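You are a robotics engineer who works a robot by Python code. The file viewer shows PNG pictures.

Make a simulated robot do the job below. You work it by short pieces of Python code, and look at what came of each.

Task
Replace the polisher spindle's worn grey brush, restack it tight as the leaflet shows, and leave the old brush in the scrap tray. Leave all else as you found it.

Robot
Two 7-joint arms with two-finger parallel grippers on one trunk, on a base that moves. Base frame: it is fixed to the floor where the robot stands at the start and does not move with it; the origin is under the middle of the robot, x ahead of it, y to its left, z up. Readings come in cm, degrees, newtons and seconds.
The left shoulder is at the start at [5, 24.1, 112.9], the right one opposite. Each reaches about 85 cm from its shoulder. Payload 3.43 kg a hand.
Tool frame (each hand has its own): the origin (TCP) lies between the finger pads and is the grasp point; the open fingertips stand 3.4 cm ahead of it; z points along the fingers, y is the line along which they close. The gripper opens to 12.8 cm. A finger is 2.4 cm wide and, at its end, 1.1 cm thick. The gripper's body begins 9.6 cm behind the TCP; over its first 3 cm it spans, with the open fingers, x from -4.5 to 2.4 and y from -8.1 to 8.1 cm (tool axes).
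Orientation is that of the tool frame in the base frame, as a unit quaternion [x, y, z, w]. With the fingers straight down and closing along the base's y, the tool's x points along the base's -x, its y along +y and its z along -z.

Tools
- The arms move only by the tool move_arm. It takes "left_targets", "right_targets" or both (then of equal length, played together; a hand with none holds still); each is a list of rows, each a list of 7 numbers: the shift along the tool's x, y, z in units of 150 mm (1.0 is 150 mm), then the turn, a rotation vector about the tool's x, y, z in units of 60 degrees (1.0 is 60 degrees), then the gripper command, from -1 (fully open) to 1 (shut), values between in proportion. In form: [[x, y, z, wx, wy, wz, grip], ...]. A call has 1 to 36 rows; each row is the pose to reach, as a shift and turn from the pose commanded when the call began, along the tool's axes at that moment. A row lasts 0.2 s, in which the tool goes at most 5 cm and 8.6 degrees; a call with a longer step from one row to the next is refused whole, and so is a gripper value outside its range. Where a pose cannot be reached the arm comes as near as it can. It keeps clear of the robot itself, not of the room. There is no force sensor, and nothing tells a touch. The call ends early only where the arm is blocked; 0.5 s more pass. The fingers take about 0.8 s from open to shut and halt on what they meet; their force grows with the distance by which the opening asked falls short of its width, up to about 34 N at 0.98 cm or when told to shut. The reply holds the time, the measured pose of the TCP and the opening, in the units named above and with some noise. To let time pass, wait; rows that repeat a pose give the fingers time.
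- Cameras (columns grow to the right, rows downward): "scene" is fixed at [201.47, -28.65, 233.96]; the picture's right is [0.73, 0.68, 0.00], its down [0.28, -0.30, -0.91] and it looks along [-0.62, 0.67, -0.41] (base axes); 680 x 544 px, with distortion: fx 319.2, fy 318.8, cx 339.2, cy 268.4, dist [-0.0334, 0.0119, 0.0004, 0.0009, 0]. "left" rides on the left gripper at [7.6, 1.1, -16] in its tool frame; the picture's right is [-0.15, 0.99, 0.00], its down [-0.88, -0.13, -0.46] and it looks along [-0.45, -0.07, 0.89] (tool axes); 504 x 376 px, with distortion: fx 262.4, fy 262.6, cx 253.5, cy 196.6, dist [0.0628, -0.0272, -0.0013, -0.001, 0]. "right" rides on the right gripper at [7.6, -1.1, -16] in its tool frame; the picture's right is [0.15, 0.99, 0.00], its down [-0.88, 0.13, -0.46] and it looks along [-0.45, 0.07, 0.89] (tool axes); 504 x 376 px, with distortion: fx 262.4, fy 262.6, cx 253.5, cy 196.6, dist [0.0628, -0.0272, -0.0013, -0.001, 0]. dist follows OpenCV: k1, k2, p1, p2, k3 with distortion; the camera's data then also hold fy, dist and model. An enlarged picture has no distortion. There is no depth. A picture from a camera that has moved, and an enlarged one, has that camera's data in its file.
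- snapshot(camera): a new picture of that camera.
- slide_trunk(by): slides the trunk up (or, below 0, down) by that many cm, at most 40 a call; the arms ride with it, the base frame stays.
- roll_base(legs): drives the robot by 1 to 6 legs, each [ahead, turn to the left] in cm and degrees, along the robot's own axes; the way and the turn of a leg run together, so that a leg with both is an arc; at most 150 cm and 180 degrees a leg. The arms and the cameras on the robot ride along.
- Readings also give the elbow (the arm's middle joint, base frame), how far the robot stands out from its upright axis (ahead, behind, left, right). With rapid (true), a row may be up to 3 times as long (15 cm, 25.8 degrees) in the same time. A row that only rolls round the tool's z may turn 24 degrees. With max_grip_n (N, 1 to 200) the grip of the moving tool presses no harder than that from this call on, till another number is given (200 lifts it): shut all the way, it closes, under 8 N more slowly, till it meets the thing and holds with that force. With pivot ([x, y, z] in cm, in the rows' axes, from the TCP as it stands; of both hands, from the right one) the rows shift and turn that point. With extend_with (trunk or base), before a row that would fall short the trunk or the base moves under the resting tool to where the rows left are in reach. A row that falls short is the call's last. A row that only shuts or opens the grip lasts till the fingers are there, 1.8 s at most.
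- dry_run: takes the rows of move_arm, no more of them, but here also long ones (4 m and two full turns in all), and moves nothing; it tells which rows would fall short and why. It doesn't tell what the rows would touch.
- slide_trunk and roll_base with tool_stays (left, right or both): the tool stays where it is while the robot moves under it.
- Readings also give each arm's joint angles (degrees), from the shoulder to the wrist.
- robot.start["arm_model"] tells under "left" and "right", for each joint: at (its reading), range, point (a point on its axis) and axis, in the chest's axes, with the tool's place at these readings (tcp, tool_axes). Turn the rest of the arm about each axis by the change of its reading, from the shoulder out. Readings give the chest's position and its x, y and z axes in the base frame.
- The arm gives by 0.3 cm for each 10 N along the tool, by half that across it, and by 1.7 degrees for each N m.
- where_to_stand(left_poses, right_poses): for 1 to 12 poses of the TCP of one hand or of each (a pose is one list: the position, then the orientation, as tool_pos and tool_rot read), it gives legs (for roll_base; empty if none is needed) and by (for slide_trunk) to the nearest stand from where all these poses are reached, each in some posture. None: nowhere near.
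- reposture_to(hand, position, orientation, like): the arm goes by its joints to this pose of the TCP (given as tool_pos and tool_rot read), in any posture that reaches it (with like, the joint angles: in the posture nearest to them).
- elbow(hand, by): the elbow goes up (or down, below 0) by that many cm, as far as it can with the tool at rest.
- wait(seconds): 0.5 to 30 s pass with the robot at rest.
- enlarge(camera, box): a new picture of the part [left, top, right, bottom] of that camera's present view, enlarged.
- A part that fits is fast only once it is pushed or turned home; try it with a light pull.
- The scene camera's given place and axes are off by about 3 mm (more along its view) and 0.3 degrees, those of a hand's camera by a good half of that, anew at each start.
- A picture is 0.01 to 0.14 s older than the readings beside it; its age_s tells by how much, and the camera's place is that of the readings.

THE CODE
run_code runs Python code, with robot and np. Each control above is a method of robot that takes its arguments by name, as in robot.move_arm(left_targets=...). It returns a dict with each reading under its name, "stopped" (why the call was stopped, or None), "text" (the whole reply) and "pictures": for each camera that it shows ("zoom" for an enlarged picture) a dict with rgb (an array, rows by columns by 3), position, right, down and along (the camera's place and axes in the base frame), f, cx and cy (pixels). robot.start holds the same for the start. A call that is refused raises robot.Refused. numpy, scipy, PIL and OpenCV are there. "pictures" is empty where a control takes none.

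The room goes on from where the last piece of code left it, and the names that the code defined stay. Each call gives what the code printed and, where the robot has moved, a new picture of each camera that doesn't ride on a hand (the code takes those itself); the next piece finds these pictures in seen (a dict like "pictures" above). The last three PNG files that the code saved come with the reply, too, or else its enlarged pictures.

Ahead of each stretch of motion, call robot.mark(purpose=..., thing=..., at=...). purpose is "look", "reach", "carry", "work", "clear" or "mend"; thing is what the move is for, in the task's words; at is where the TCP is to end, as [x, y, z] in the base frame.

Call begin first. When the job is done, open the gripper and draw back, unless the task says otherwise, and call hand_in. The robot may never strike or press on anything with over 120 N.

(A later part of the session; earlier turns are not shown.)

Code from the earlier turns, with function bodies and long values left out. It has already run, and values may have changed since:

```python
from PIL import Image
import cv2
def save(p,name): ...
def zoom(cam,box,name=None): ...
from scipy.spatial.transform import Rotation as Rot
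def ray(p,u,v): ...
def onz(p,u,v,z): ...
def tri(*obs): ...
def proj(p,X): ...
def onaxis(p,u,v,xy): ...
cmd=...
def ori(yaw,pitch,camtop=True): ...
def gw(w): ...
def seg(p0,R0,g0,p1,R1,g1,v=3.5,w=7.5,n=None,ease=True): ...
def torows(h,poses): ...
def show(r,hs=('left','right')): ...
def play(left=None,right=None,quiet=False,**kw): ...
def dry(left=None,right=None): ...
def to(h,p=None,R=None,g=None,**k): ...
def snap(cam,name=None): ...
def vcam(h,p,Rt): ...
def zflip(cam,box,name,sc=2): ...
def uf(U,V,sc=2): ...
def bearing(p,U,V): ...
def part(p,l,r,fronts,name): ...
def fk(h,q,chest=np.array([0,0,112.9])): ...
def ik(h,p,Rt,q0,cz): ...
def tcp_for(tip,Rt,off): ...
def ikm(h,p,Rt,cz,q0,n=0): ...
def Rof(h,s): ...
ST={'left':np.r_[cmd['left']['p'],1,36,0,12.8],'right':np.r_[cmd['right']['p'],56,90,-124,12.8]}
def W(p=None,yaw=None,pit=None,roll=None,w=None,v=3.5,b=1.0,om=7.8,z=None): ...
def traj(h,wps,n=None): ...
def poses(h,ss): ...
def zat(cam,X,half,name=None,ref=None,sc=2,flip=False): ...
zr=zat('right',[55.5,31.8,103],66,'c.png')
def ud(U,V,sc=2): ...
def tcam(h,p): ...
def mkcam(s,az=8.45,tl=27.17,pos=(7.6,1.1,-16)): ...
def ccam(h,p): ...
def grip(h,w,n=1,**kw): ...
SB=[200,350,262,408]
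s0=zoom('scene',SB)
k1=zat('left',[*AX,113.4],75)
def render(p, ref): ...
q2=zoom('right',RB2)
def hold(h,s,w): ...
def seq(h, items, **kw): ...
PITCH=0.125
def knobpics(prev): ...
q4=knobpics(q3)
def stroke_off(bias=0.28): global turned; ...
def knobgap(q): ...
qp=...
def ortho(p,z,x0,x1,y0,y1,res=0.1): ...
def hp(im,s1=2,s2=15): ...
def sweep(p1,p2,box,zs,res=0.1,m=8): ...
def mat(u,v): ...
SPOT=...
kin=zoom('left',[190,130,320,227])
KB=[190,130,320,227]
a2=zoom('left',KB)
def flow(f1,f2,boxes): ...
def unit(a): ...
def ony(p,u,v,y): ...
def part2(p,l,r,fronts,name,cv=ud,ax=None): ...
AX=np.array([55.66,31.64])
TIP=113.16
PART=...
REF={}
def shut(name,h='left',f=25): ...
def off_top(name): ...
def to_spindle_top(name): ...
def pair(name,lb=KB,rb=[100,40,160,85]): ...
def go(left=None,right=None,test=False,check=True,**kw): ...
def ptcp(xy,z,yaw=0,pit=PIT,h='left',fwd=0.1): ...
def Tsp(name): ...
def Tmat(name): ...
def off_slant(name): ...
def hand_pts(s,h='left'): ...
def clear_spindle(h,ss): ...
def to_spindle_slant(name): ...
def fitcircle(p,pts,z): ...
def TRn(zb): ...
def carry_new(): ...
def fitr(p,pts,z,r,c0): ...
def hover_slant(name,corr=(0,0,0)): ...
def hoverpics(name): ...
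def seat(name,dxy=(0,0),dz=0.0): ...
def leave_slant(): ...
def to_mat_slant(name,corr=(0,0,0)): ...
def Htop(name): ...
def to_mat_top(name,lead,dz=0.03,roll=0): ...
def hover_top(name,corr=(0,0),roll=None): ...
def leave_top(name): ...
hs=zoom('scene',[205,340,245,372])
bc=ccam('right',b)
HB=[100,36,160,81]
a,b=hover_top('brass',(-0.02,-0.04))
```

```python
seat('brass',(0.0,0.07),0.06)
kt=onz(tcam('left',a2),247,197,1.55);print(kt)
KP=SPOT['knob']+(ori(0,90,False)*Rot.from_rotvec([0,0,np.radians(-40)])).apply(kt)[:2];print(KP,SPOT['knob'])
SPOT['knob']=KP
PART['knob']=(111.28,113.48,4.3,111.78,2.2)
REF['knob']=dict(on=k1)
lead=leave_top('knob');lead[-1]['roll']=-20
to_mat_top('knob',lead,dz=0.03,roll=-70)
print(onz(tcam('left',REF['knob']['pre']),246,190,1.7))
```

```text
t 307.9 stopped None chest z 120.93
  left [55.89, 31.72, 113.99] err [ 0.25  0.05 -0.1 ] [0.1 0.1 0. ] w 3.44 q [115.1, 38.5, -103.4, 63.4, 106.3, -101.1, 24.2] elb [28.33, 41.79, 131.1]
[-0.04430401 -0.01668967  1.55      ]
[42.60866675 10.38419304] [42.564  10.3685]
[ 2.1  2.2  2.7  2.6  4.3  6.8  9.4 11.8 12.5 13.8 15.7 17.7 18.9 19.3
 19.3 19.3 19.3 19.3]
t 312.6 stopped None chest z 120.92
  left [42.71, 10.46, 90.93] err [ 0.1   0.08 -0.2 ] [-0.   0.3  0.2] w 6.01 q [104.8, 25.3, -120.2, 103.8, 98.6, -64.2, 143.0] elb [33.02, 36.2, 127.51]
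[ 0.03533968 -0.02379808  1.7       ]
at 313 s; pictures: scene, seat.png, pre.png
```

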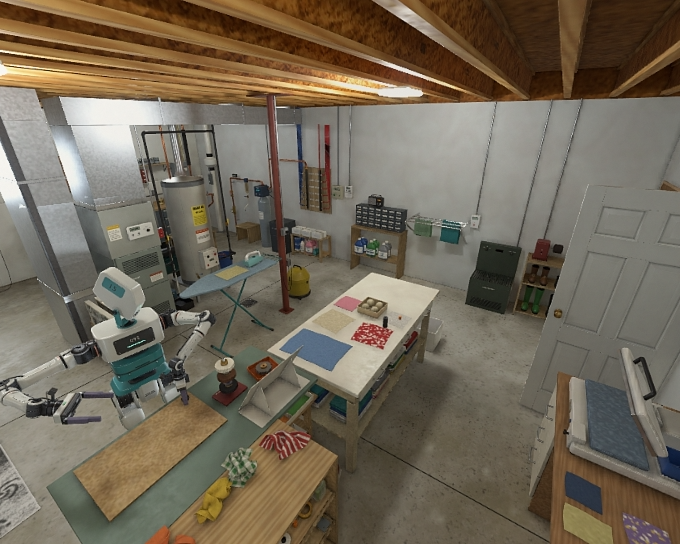

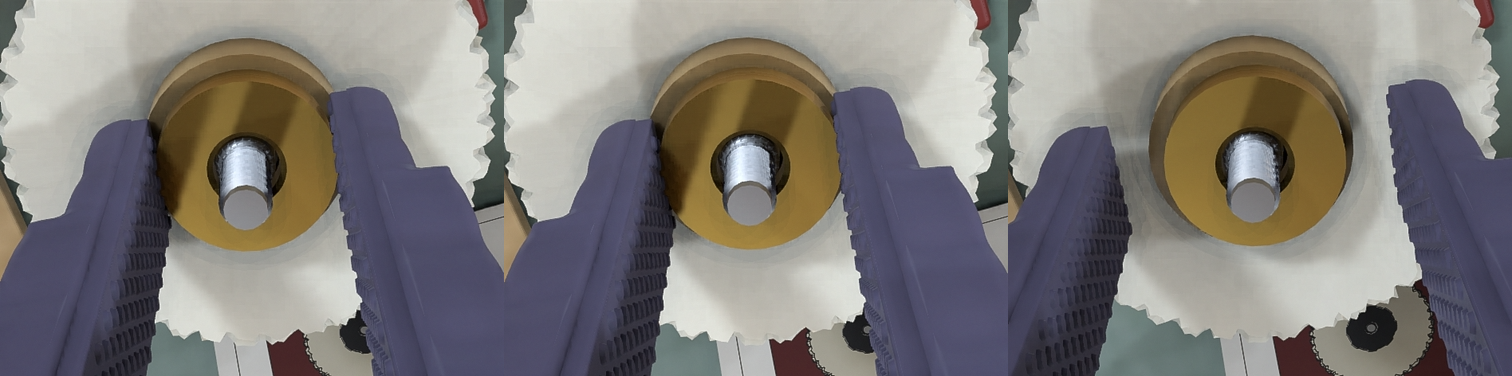

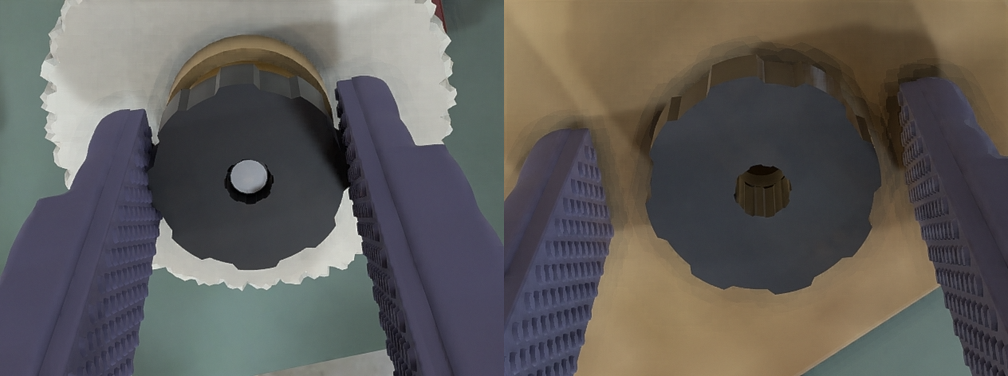

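```python
s=ST['left'];go([W(s[:3]+cmd['left']['R'].apply([0,0.18,0]),v=0.5)],quiet=True,check=False)
name='knob';s=ST['left'][:3].copy();d=unit(SPOT[name]-AX);A=AX+[0.0,0.0]
shut(name,f=200);REF[name]['re']=zoom('left',KB)
robot.mark(purpose='carry',thing='spindle knob',at=[*A,115.8])
zc=TIP+3.93
go([W(s+[0,0,1.0],v=0.9,b=0.5),W(s+[0,0,12],roll=-80,v=3.2,b=1.5),W([*(A+9*d),zc+2.6],roll=-120,b=1.2),W([*A,zc+2.4],v=2.6,b=0.8,roll=-143),W(z=zc+0.6,v=1.0)])
a=zoom('left',KB);b=zoom('right',HB);hs=zoom('scene',[210,343,240,367])
Image.fromarray(np.hstack([kin['rgb'],a['rgb']])).save('a.png');Image.fromarray(b['rgb']).resize((1008,752),Image.LANCZOS).save('b.png')
Image.fromarray(hs['rgb']).resize((1360,1090),Image.LANCZOS).save('c.png')
```

```text
gripped knob 4.15
t 318.2 stopped None chest z 120.71
  left [55.64, 31.58, 117.5] err [-0.02 -0.06 -0.19] [ 0.1  0.2 -0.3] w 4.15 q [125.8, 33.5, -119.7, 58.5, 119.0, -98.9, 162.2] elb [27.02, 39.92, 135.81]
at 318 s; pictures: scene, a.png, b.png, c.png
```

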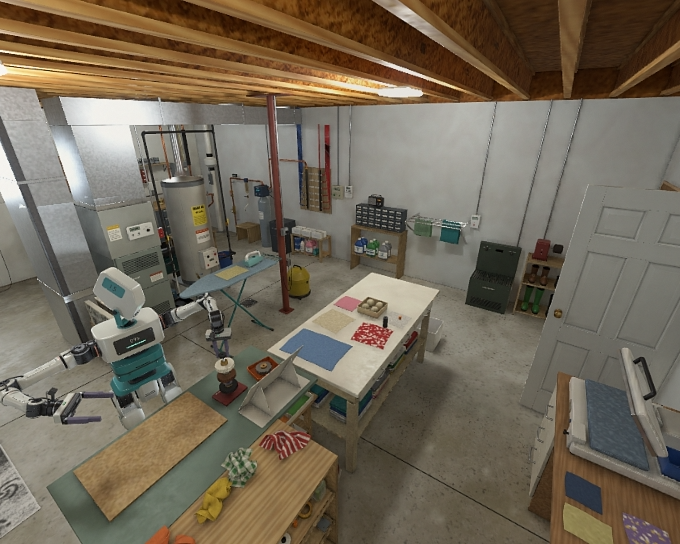

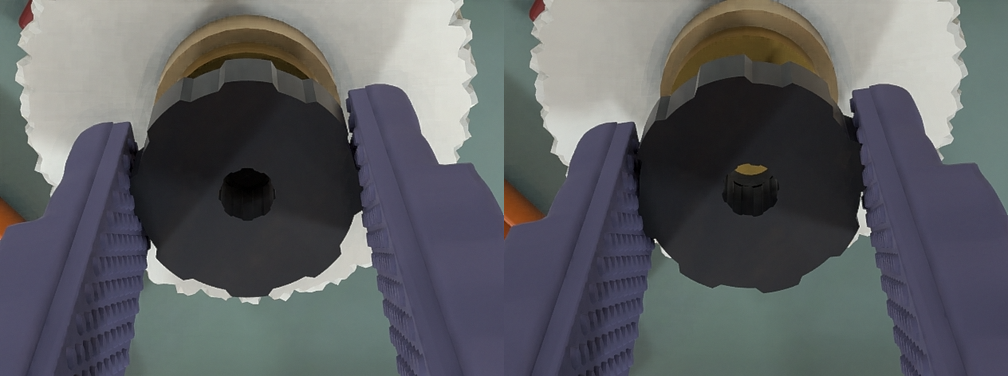

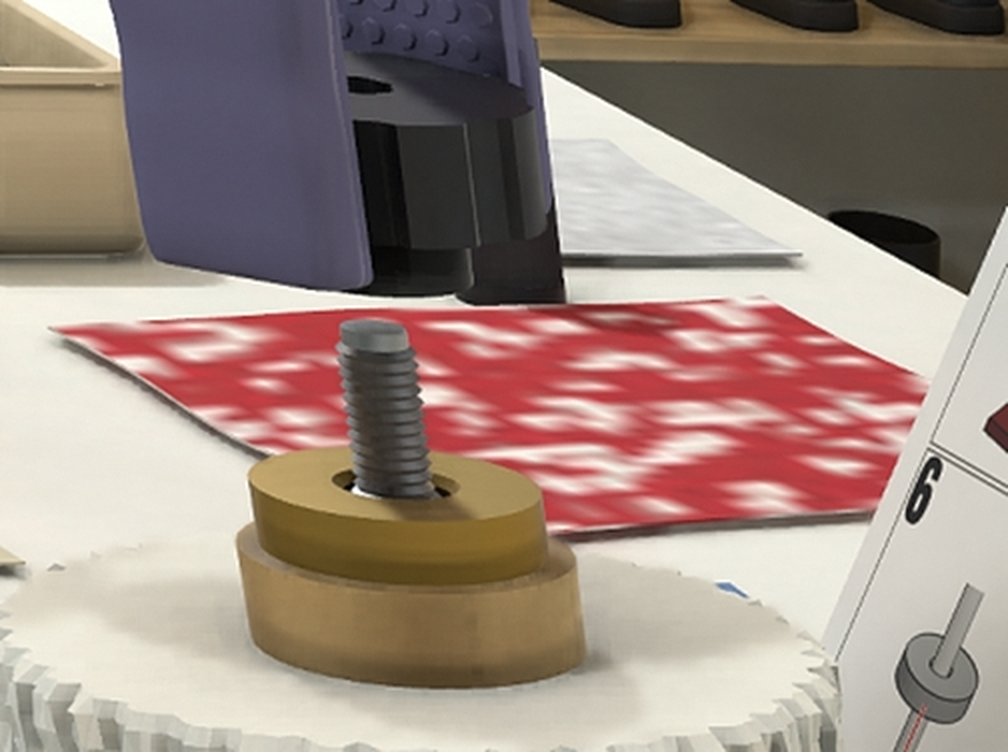

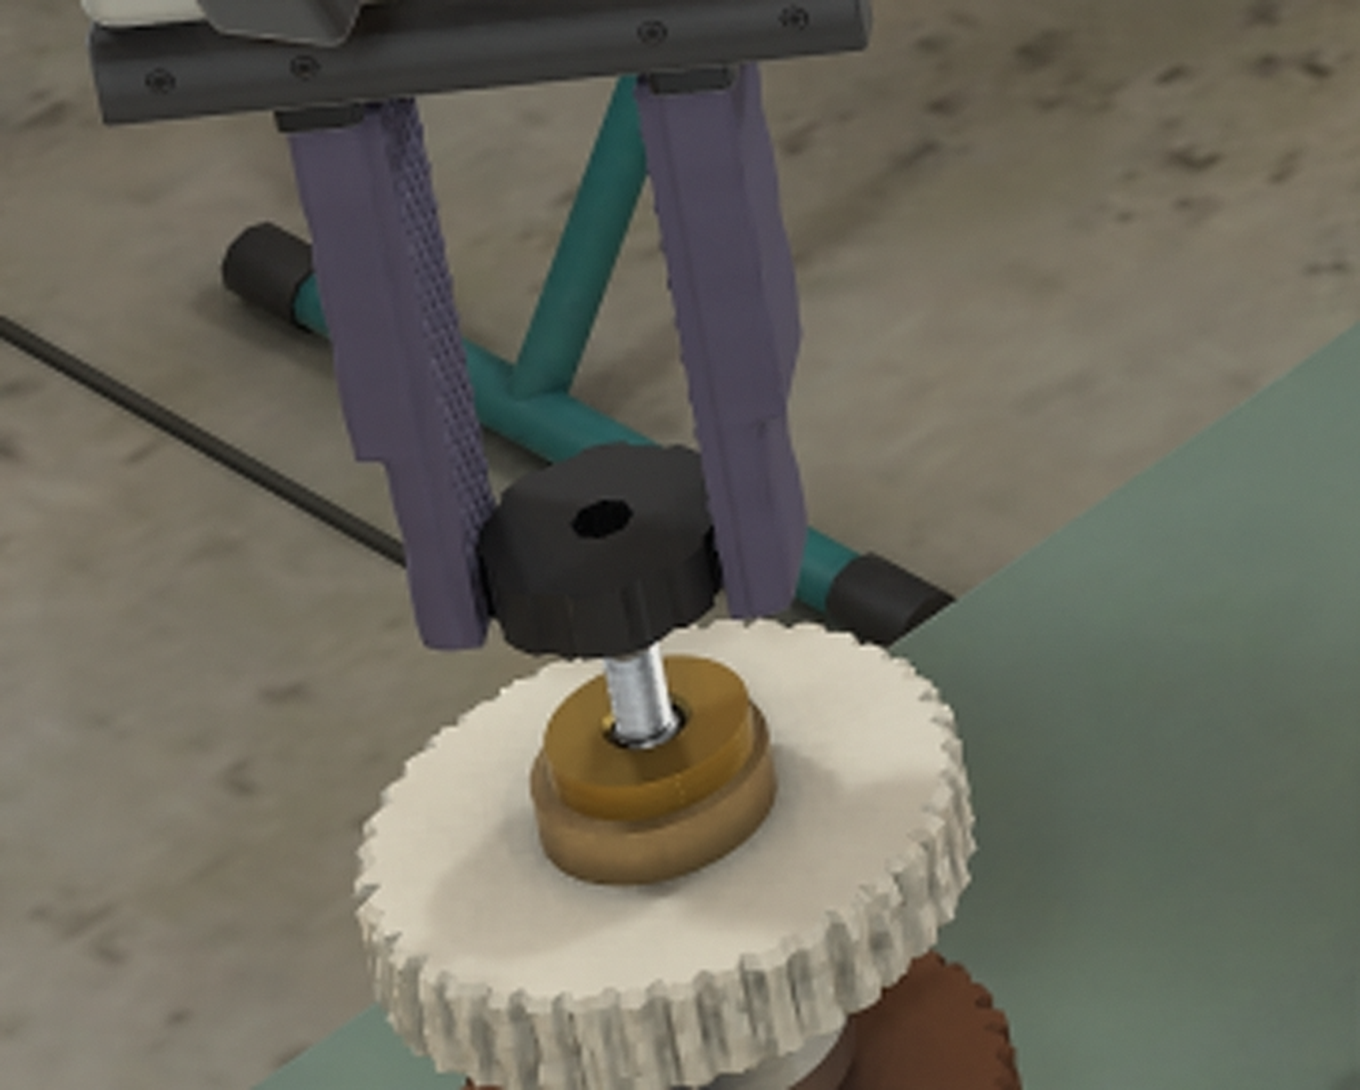

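```python
AK=AX+[-0.095,0.155]
go([W([*AK,zc+0.2],v=0.5,b=0.5),W(z=115.7,v=0.5)])
QB=[106,44,148,75]
q5=zoom('right',QB);k=zoom('left',KB)
Image.fromarray(np.hstack([qp['rgb'],q5['rgb'],k['rgb']])).save('k.png')
```

```text
t 319.8 stopped None chest z 120.8
  left [55.57, 31.77, 115.6] err [ 0.01 -0.03 -0.1 ] [-0.2  0.1  0. ] w 4.15 q [124.5, 35.4, -119.7, 61.7, 118.1, -96.4, 163.5] elb [27.12, 40.6, 135.06]
at 320 s; pictures: scene, k.png
```

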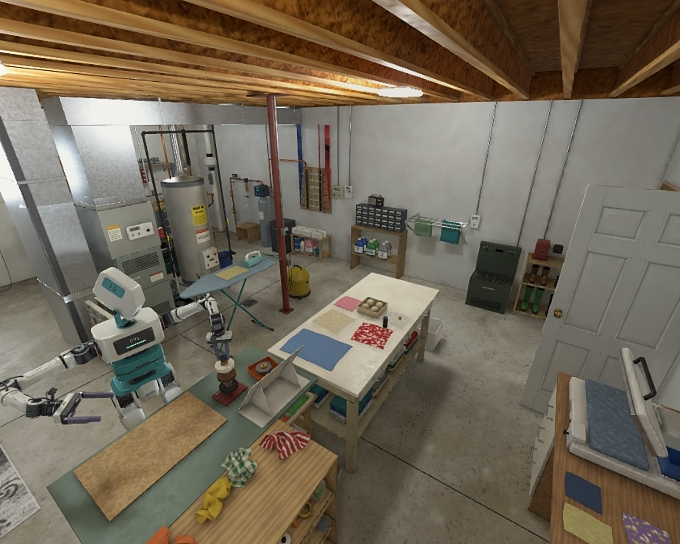

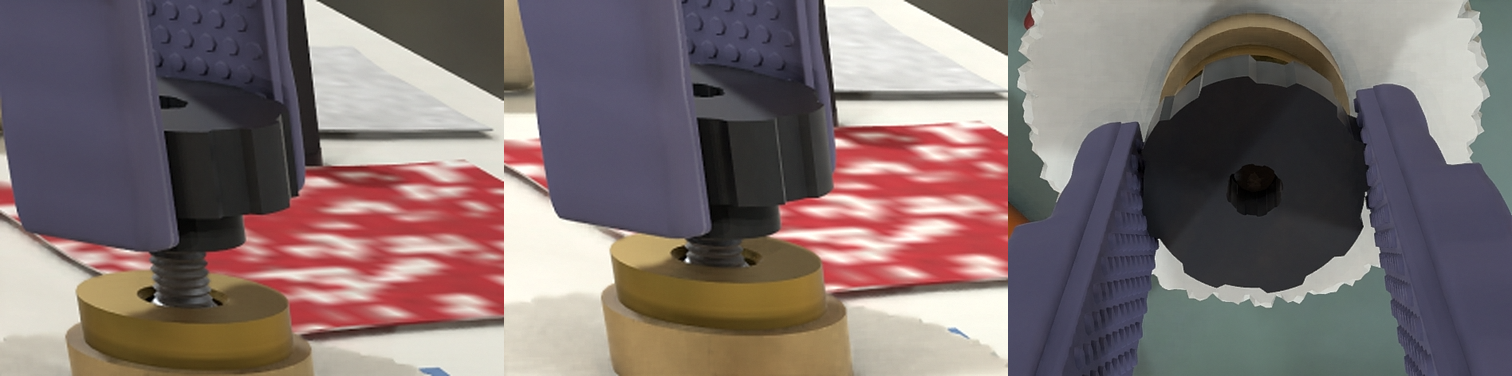

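```python
robot.mark(purpose='work',thing='spindle knob',at=[*AX,115.2])
AK2=AX+[-0.04,0.05]
go([W([*AK2,115.45],roll=188,om=20)])
def kp(prev):
    q=zoom('right',QB);k=zoom('left',KB)
    Image.fromarray(np.hstack([prev['rgb'],q['rgb'],k['rgb']])).save('k.png');return q,k
q6,k6=kp(q5)
```

```text
left hand would fall short: row 10, 11, 12, 13, 14, 15, 16, 17, 18 (row 10: joint 3, 7 at its end (1 is at the shoulder); short by 0.2 cm and 156.0 degrees; another posture of the arm reaches the last pose; with extend_with the robot looks for a place from which the rows are in reach)
Traceback (most recent call last):
  File "code70", line 4, in <module>
    go([W([*AK2,115.45],roll=188,om=20)])
    ~~^^^^^^^^^^^^^^^^^^^^^^^^^^^^^^^^^^^
  File "code33", line 12, in go
    if 'every row is in reach' not in t: print(t); raise ValueError('not in reach')
                                                   ^^^^^^^^^^^^^^^^^^^^^^^^^^^^^^^^
ValueError: not in reach
at 320 s; pictures: scene
```

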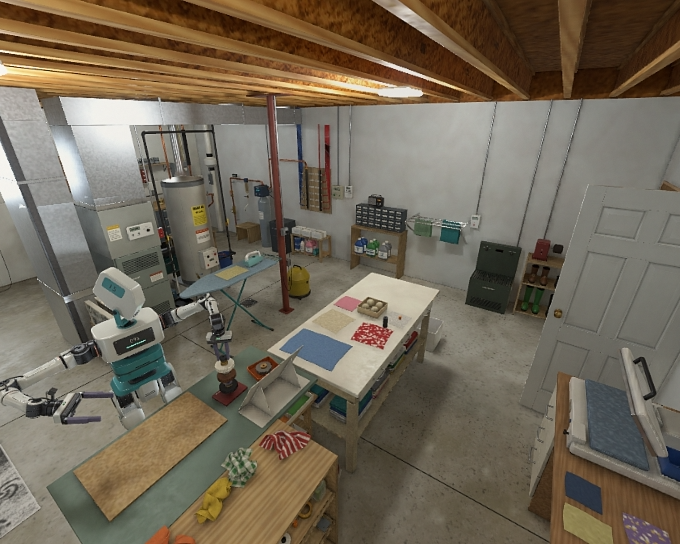

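```python
def kp(prev):
    q=zoom('right',QB);k=zoom('left',KB)
    Image.fromarray(np.hstack([prev['rgb'],q['rgb'],k['rgb']])).save('k.png');return q,k
go([W([*AK2,115.45],roll=186,om=20)],check=False)
screwed=329
q6,k6=kp(q5)
```

```text
t 323.8 stopped None chest z 120.76
  left [55.6, 31.71, 115.45] err [-0.02  0.02  0.  ] [ 0.   0.1 -0.1] w 4.15 q [112.9, 38.2, -96.2, 61.7, 102.2, -105.8, -161.9] elb [28.74, 41.74, 130.9]
at 324 s; pictures: scene, k.png
```

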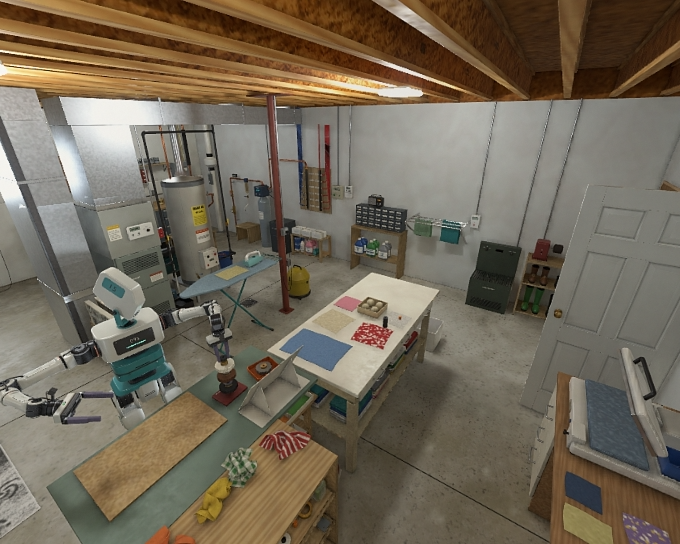

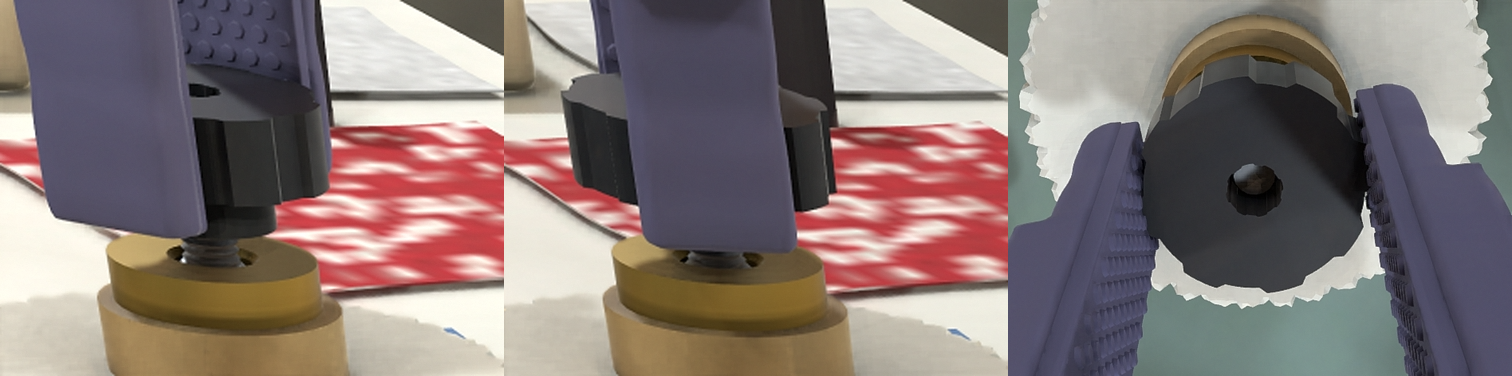

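```python
gap=0.41
def stroke_on(f,end=186,dz=0.0):
    global gap,screwed
    z0=115.2+max(gap,0);g1=max(gap-(end+143)/360*PITCH,0)
    seq('left',[('g',5.8),[W([*AK2,z0],roll=-143,om=23)],('g',0)],max_grip_n=f,quiet=True)
    ka=zoom('left',KB)
    r=go([W(roll=end,z=115.2+g1-0.03,om=22)],check=False,quiet=True)
    kb=zoom('left',KB);q=zoom('right',QB);gap=g1;screwed+=end+143
    print(screwed,round(gap,2),r['left_grip_width']);return ka,kb,q
ims=[]
for i in range(2):
    ka,kb,q=stroke_on(12);ims.append(np.hstack([ka['rgb'],kb['rgb'],q['rgb']]))
Image.fromarray(np.vstack(ims)).save('k.png')
```

```text
658 0.3 4.2
987 0.18 4.23
at 344 s; pictures: scene, k.png
```

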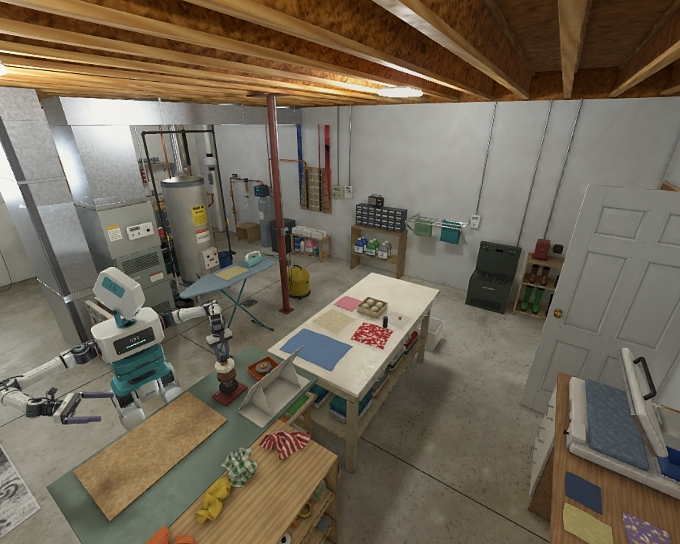

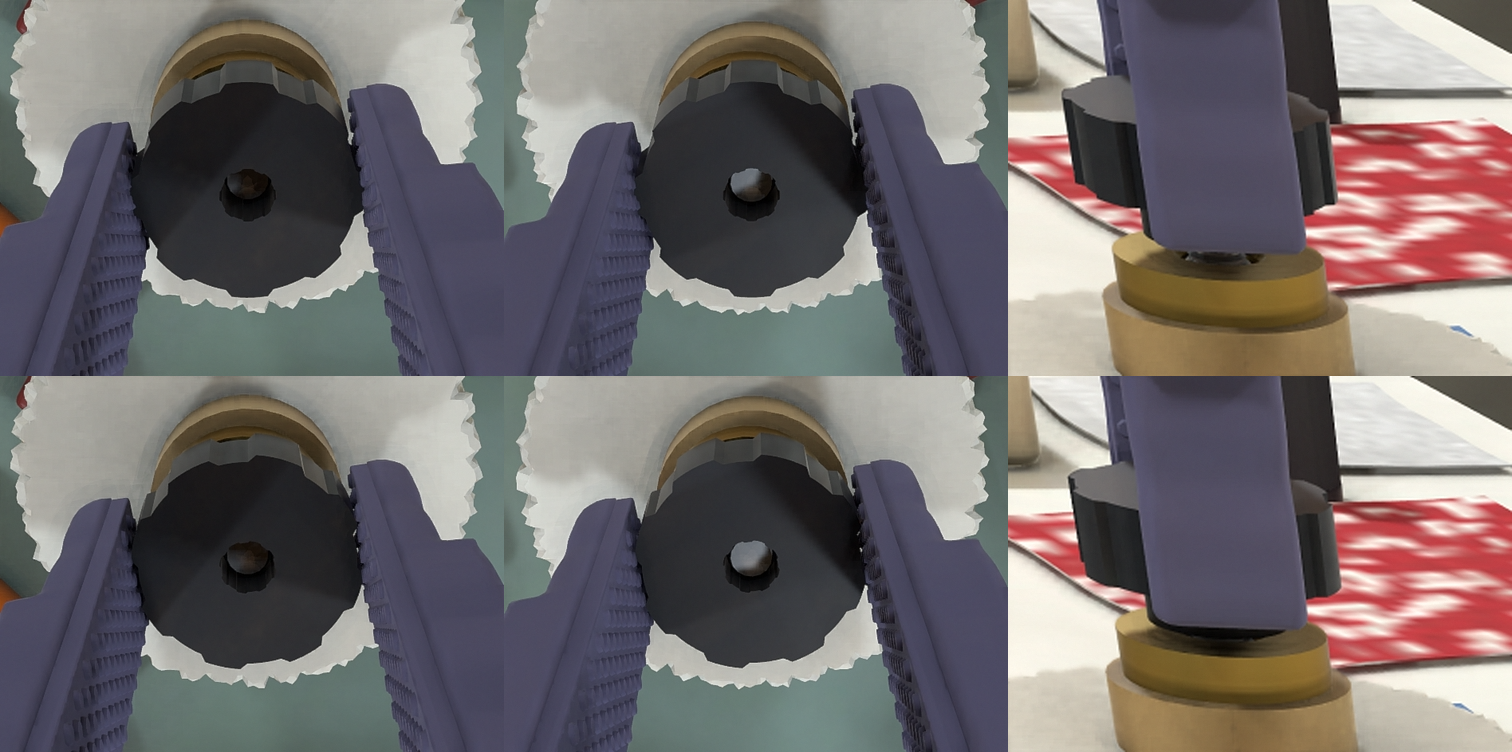

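```python
q=zoom('right',QB)
old=render(zr,q4)
def big(im,box,s=3): return np.array(Image.fromarray(im).crop(box).resize(((box[2]-box[0])*s,(box[3]-box[1])*s),Image.LANCZOS))
gam=lambda im:(255*(im/255.)**0.6).astype('u1')
old=render(zr,q2)
A1=big(gam(old),(20,60,330,376),2);A2=big(gam(q['rgb']),(57,60,367,376),2)
Image.fromarray(np.hstack([A1,A2])).save('a.png')
```

```text
at 344 s; pictures: a.png
```

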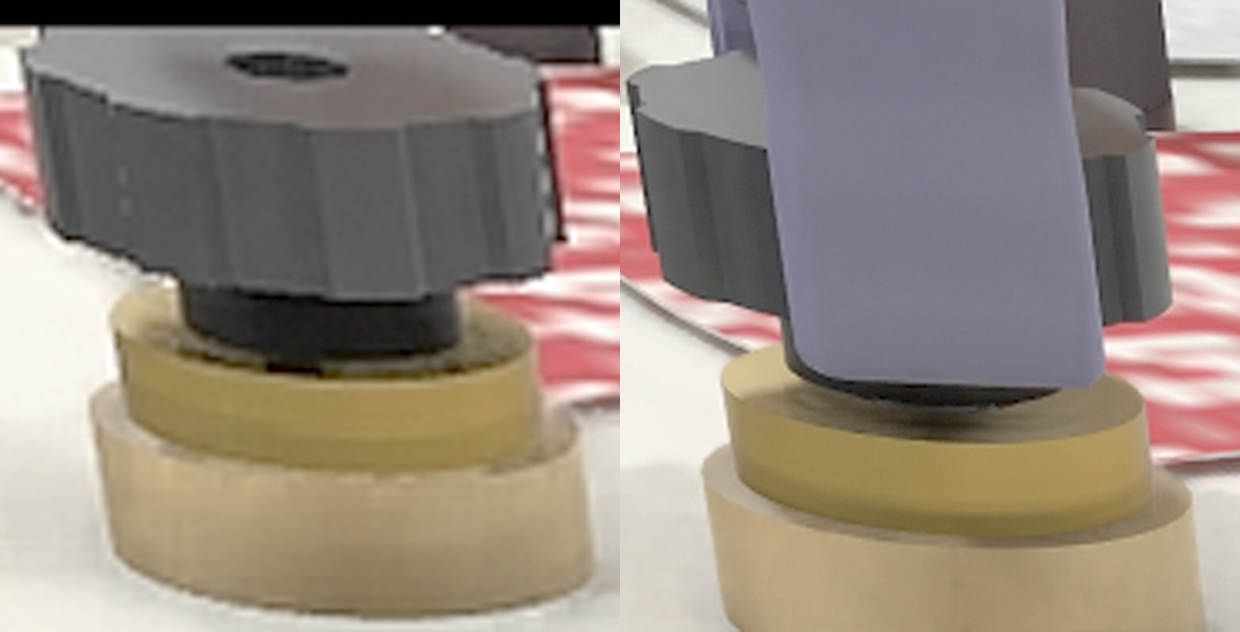

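```python
gap=0.15
sb0=zoom('scene',SB)
ka,kb,q=stroke_on(12)
sb1=zoom('scene',SB)
Image.fromarray(np.hstack([ka['rgb'],kb['rgb'],q['rgb']])).save('k.png')
Image.fromarray(np.hstack([A1,big(gam(q['rgb']),(57,60,367,376),2)])).save('a.png')
Image.fromarray(np.hstack([s0['rgb'],sb1['rgb']])).save('b.png')
```

```text
1316 0.04 4.23
at 355 s; pictures: scene, k.png, a.png, b.png
```

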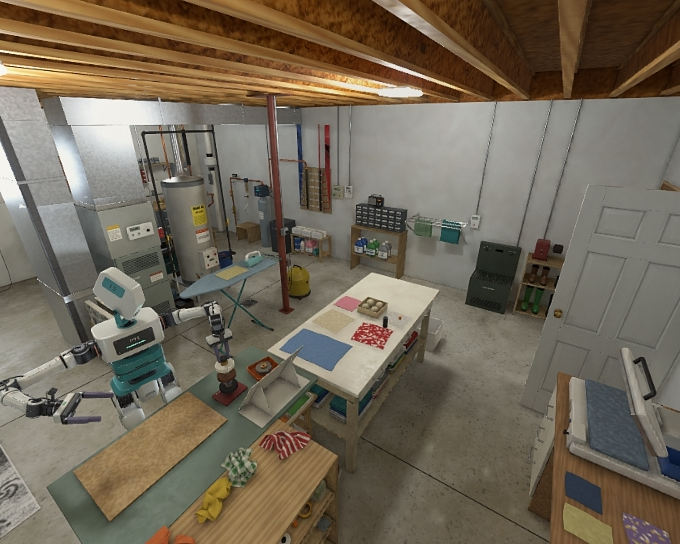

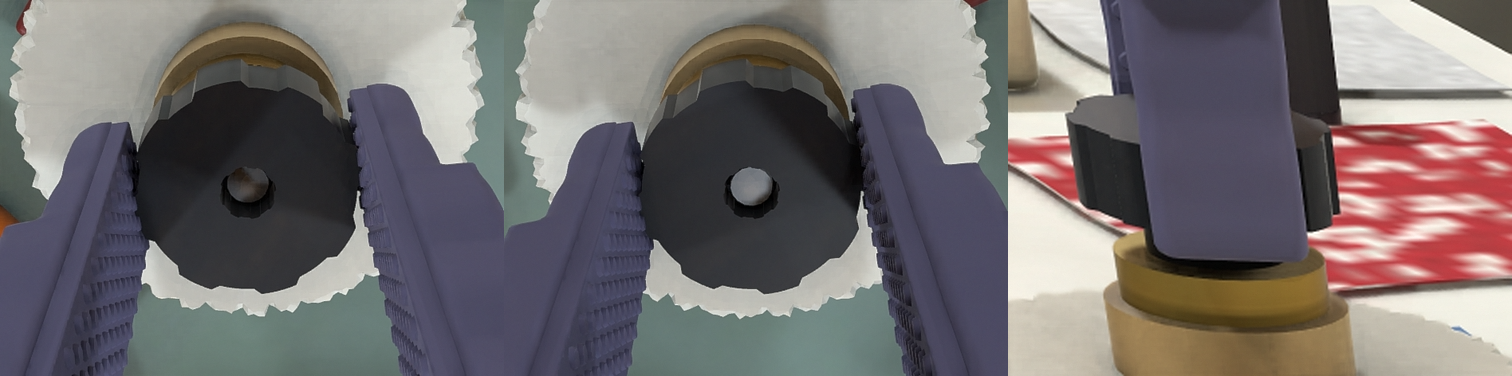

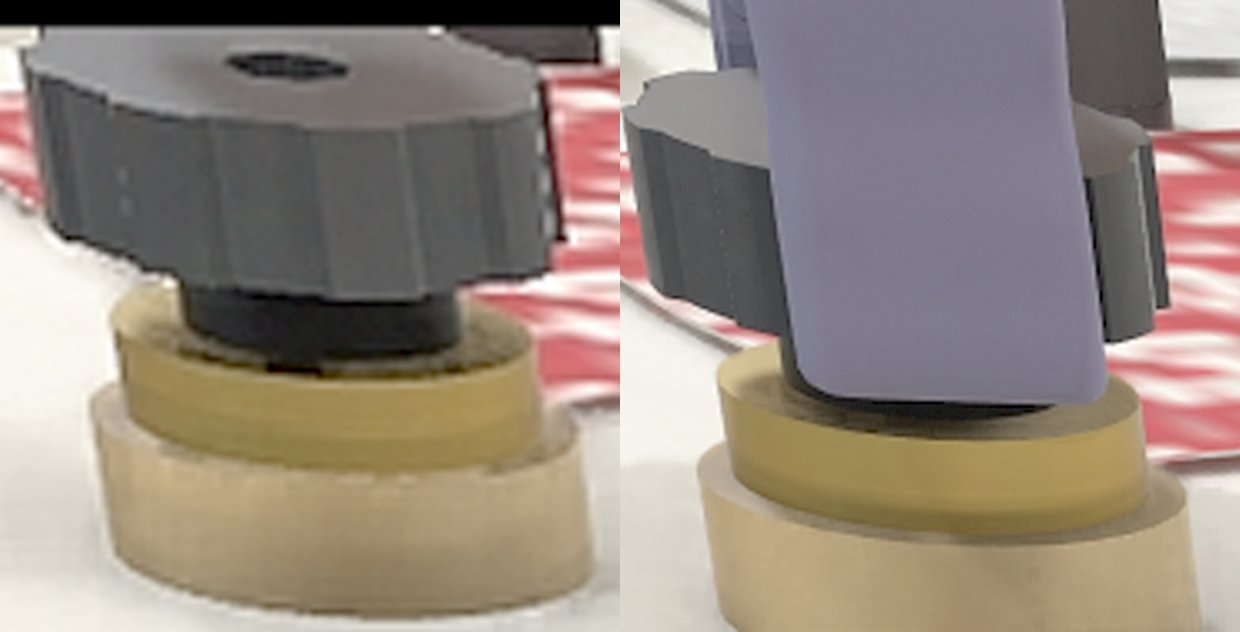

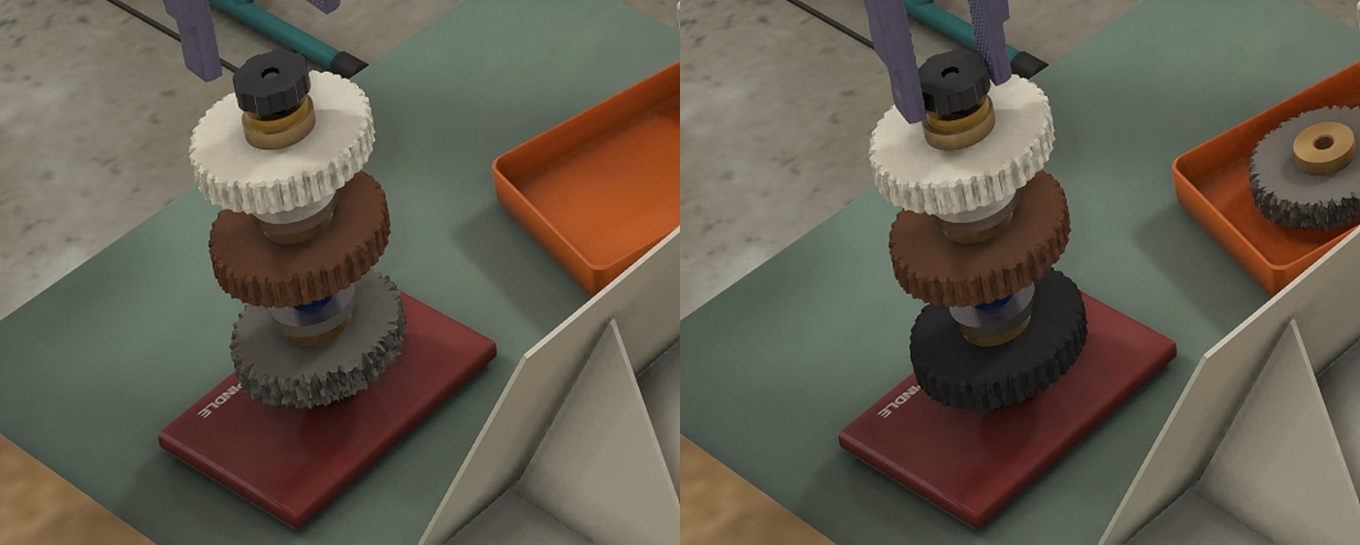

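```python
seq('left',[('g',5.8),[W([*AK2,115.2],roll=-70,om=23)],('g',0)],max_grip_n=12,quiet=True)
ka=zoom('left',KB)
r=go([W(roll=50,z=115.15,om=15)],check=False)
kb=zoom('left',KB);q=zoom('right',QB);sb1=zoom('scene',SB)
Image.fromarray(np.hstack([gam(ka['rgb']),gam(kb['rgb']),q['rgb']])).save('k.png')
Image.fromarray(np.hstack([s0['rgb'],sb1['rgb']])).save('b.png')
```

```text
t 362.4 stopped None chest z 120.91
  left [55.71, 31.61, 115.22] err [ 0.09 -0.08  0.07] [-0.1 -0.2  0.1] w 4.33 q [115.5, 38.2, -102.0, 62.4, 105.9, -102.7, -26.1] elb [28.35, 41.71, 131.44]
at 362 s; pictures: scene, k.png, b.png
```

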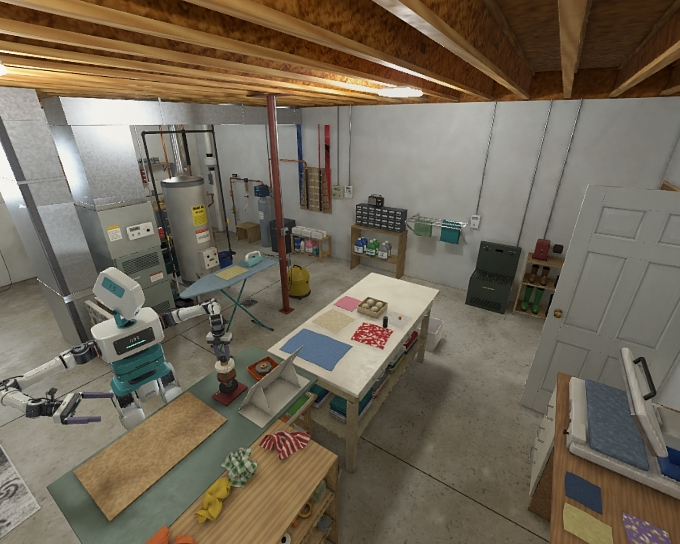

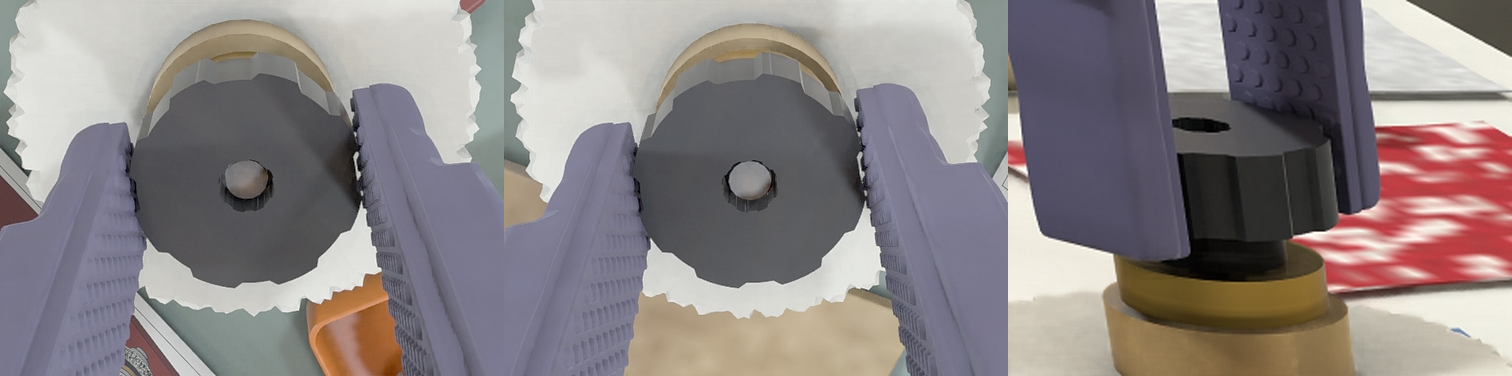

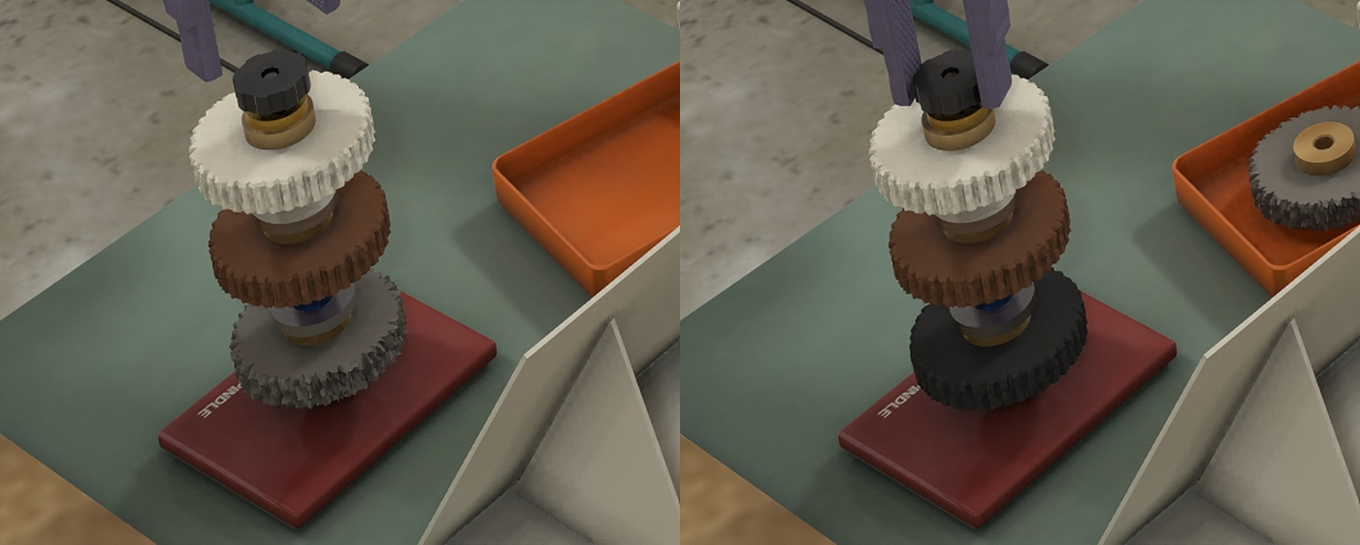

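```python
def phase(k):
    kt=tcam('left',k);z=1.72
    g=cv2.GaussianBlur(k['rgb'].astype('f4').mean(2),(0,0),0.8)
    th=np.radians(np.arange(0,360,1.0));c=np.array([0.08,-0.02]);rs=np.arange(1.9,2.5,0.01);out=[]
    P=np.stack([c[0]+np.outer(np.cos(th),rs),c[1]+np.outer(np.sin(th),rs),np.full((360,len(rs)),z)],-1)
    uv=proj(kt,P.reshape(-1,3)).reshape(360,-1,2).astype('f4')
    return cv2.remap(g,uv[...,0],uv[...,1],cv2.INTER_LINEAR)
r=go([W(roll=100,z=115.14,om=12)],check=False)
kc=zoom('left',KB);q=zoom('right',QB);sb1=zoom('scene',SB)
Image.fromarray(np.hstack([gam(kb['rgb']),gam(kc['rgb']),q['rgb']])).save('k.png')
Image.fromarray(np.hstack([s0['rgb'],sb1['rgb']])).save('b.png')
Image.fromarray(np.vstack([cv2.resize(phase(k).T,(1440,120)) for k in(ka,kb,kc)]).clip(0,255).astype('u1')).save('c.png')
```

```text
t 364.0 stopped None chest z 120.71
  left [55.68, 31.73, 115.19] err [0.06 0.04 0.05] [-0.2  0.3  0.8] w 4.27 q [113.9, 38.2, -98.7, 61.7, 103.9, -104.5, -75.4] elb [28.45, 41.62, 131.11]
at 364 s; pictures: scene, k.png, b.png, c.png
```

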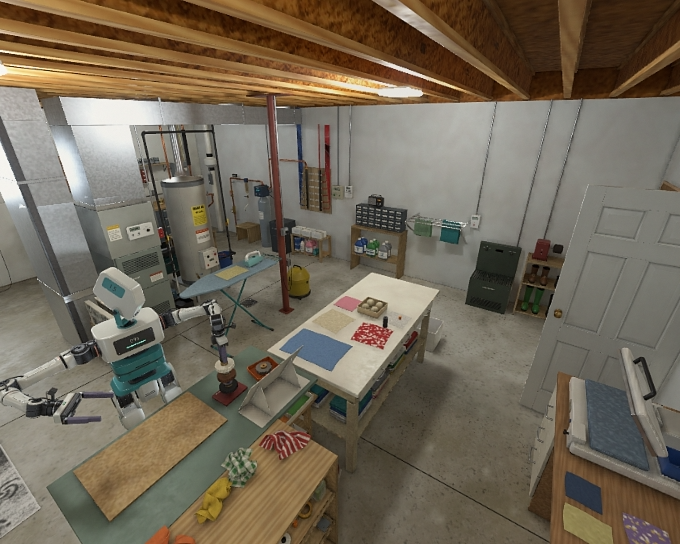

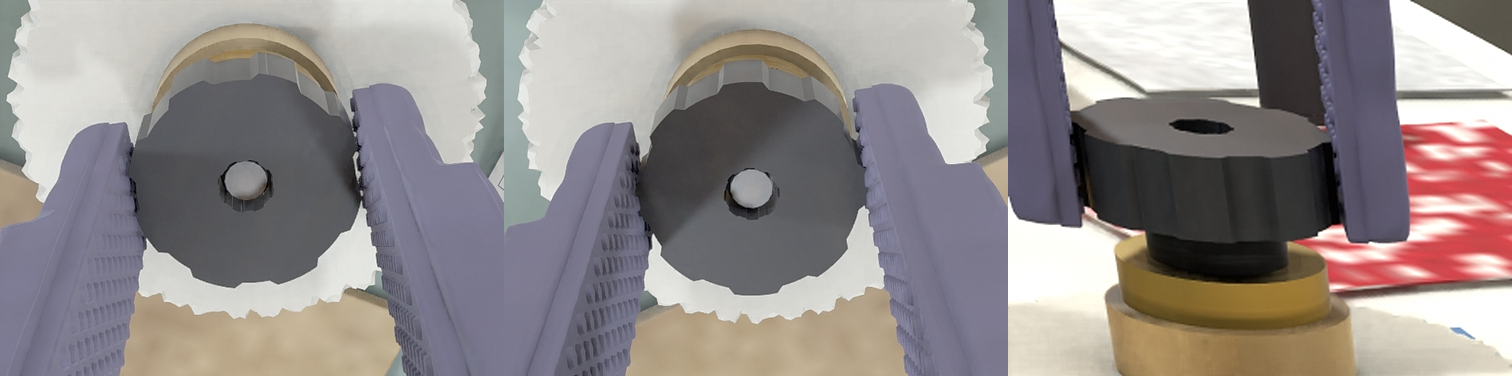

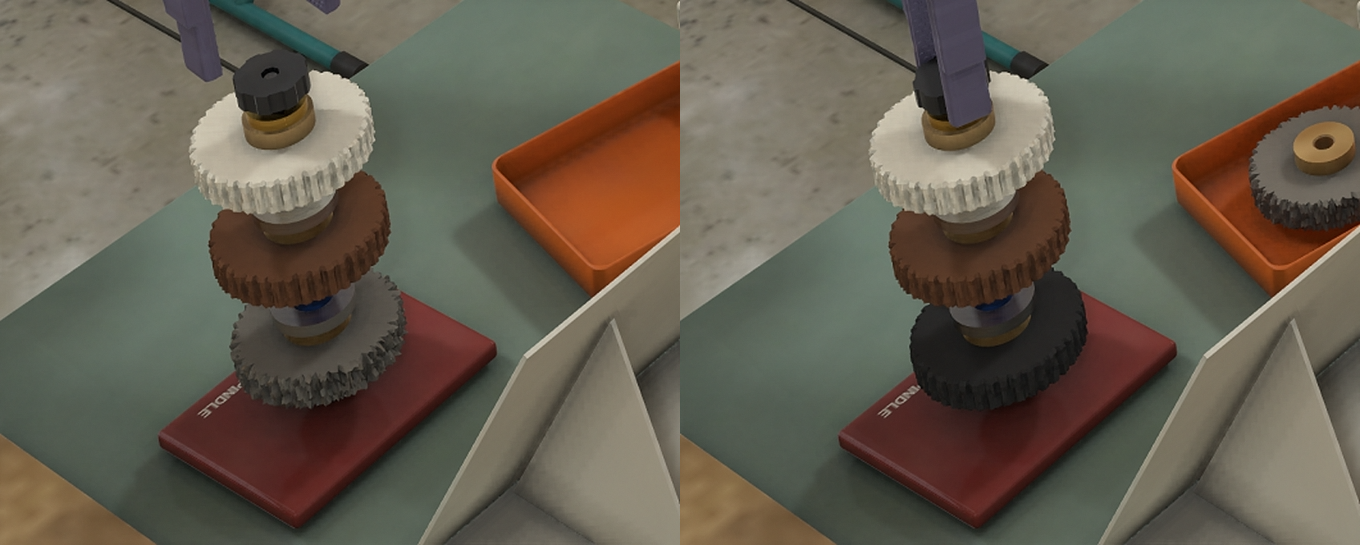

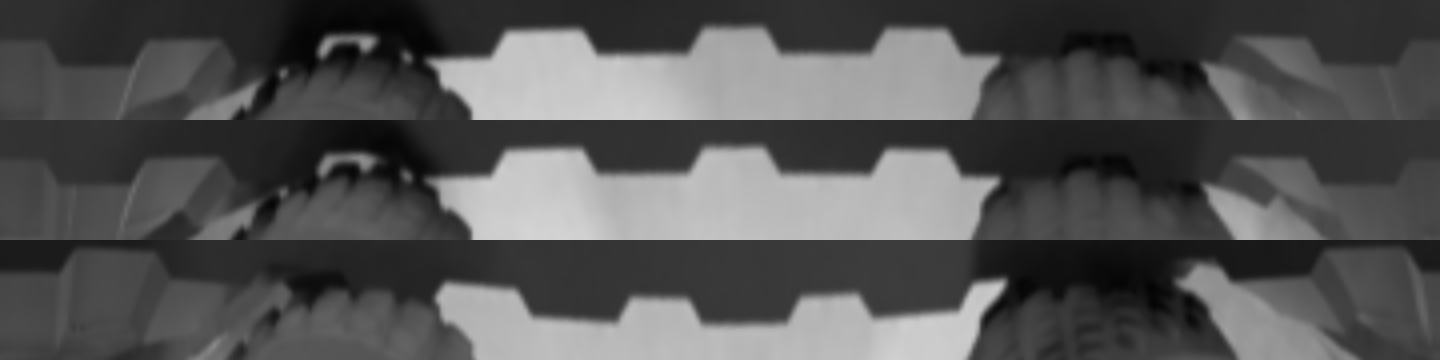

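```python
grip('left',0,max_grip_n=200)
kd=zoom('left',KB);qd=zoom('right',QB)
r=go([W(roll=125,om=6)],check=False)
ke=zoom('left',KB);q=zoom('right',QB);sb1=zoom('scene',SB)
Image.fromarray(np.hstack([qd['rgb'],q['rgb'],gam(ke['rgb'])])).save('k.png')
Image.fromarray(np.hstack([s0['rgb'],sb1['rgb']])).save('b.png')
Image.fromarray(np.vstack([cv2.resize(phase(k).T,(1440,120)) for k in(kc,kd,ke)]).clip(0,255).astype('u1')).save('c.png')
```

```text
t 364.3 stopped None chest z 120.71
  left [55.68, 31.72, 115.19] err [0.06 0.03 0.05] [-0.2  0.3  0.7] w 4.22 q [113.9, 38.2, -98.7, 61.7, 103.9, -104.5, -75.5] elb [28.45, 41.62, 131.11]
t 366.0 stopped None chest z 120.98
  left [55.7, 31.71, 115.18] err [0.08 0.02 0.04] [0.  0.2 0.8] w 4.21 q [113.2, 38.3, -97.7, 61.9, 103.1, -104.7, -100.1] elb [28.69, 41.69, 130.99]
at 366 s; pictures: scene, k.png, b.png, c.png
```

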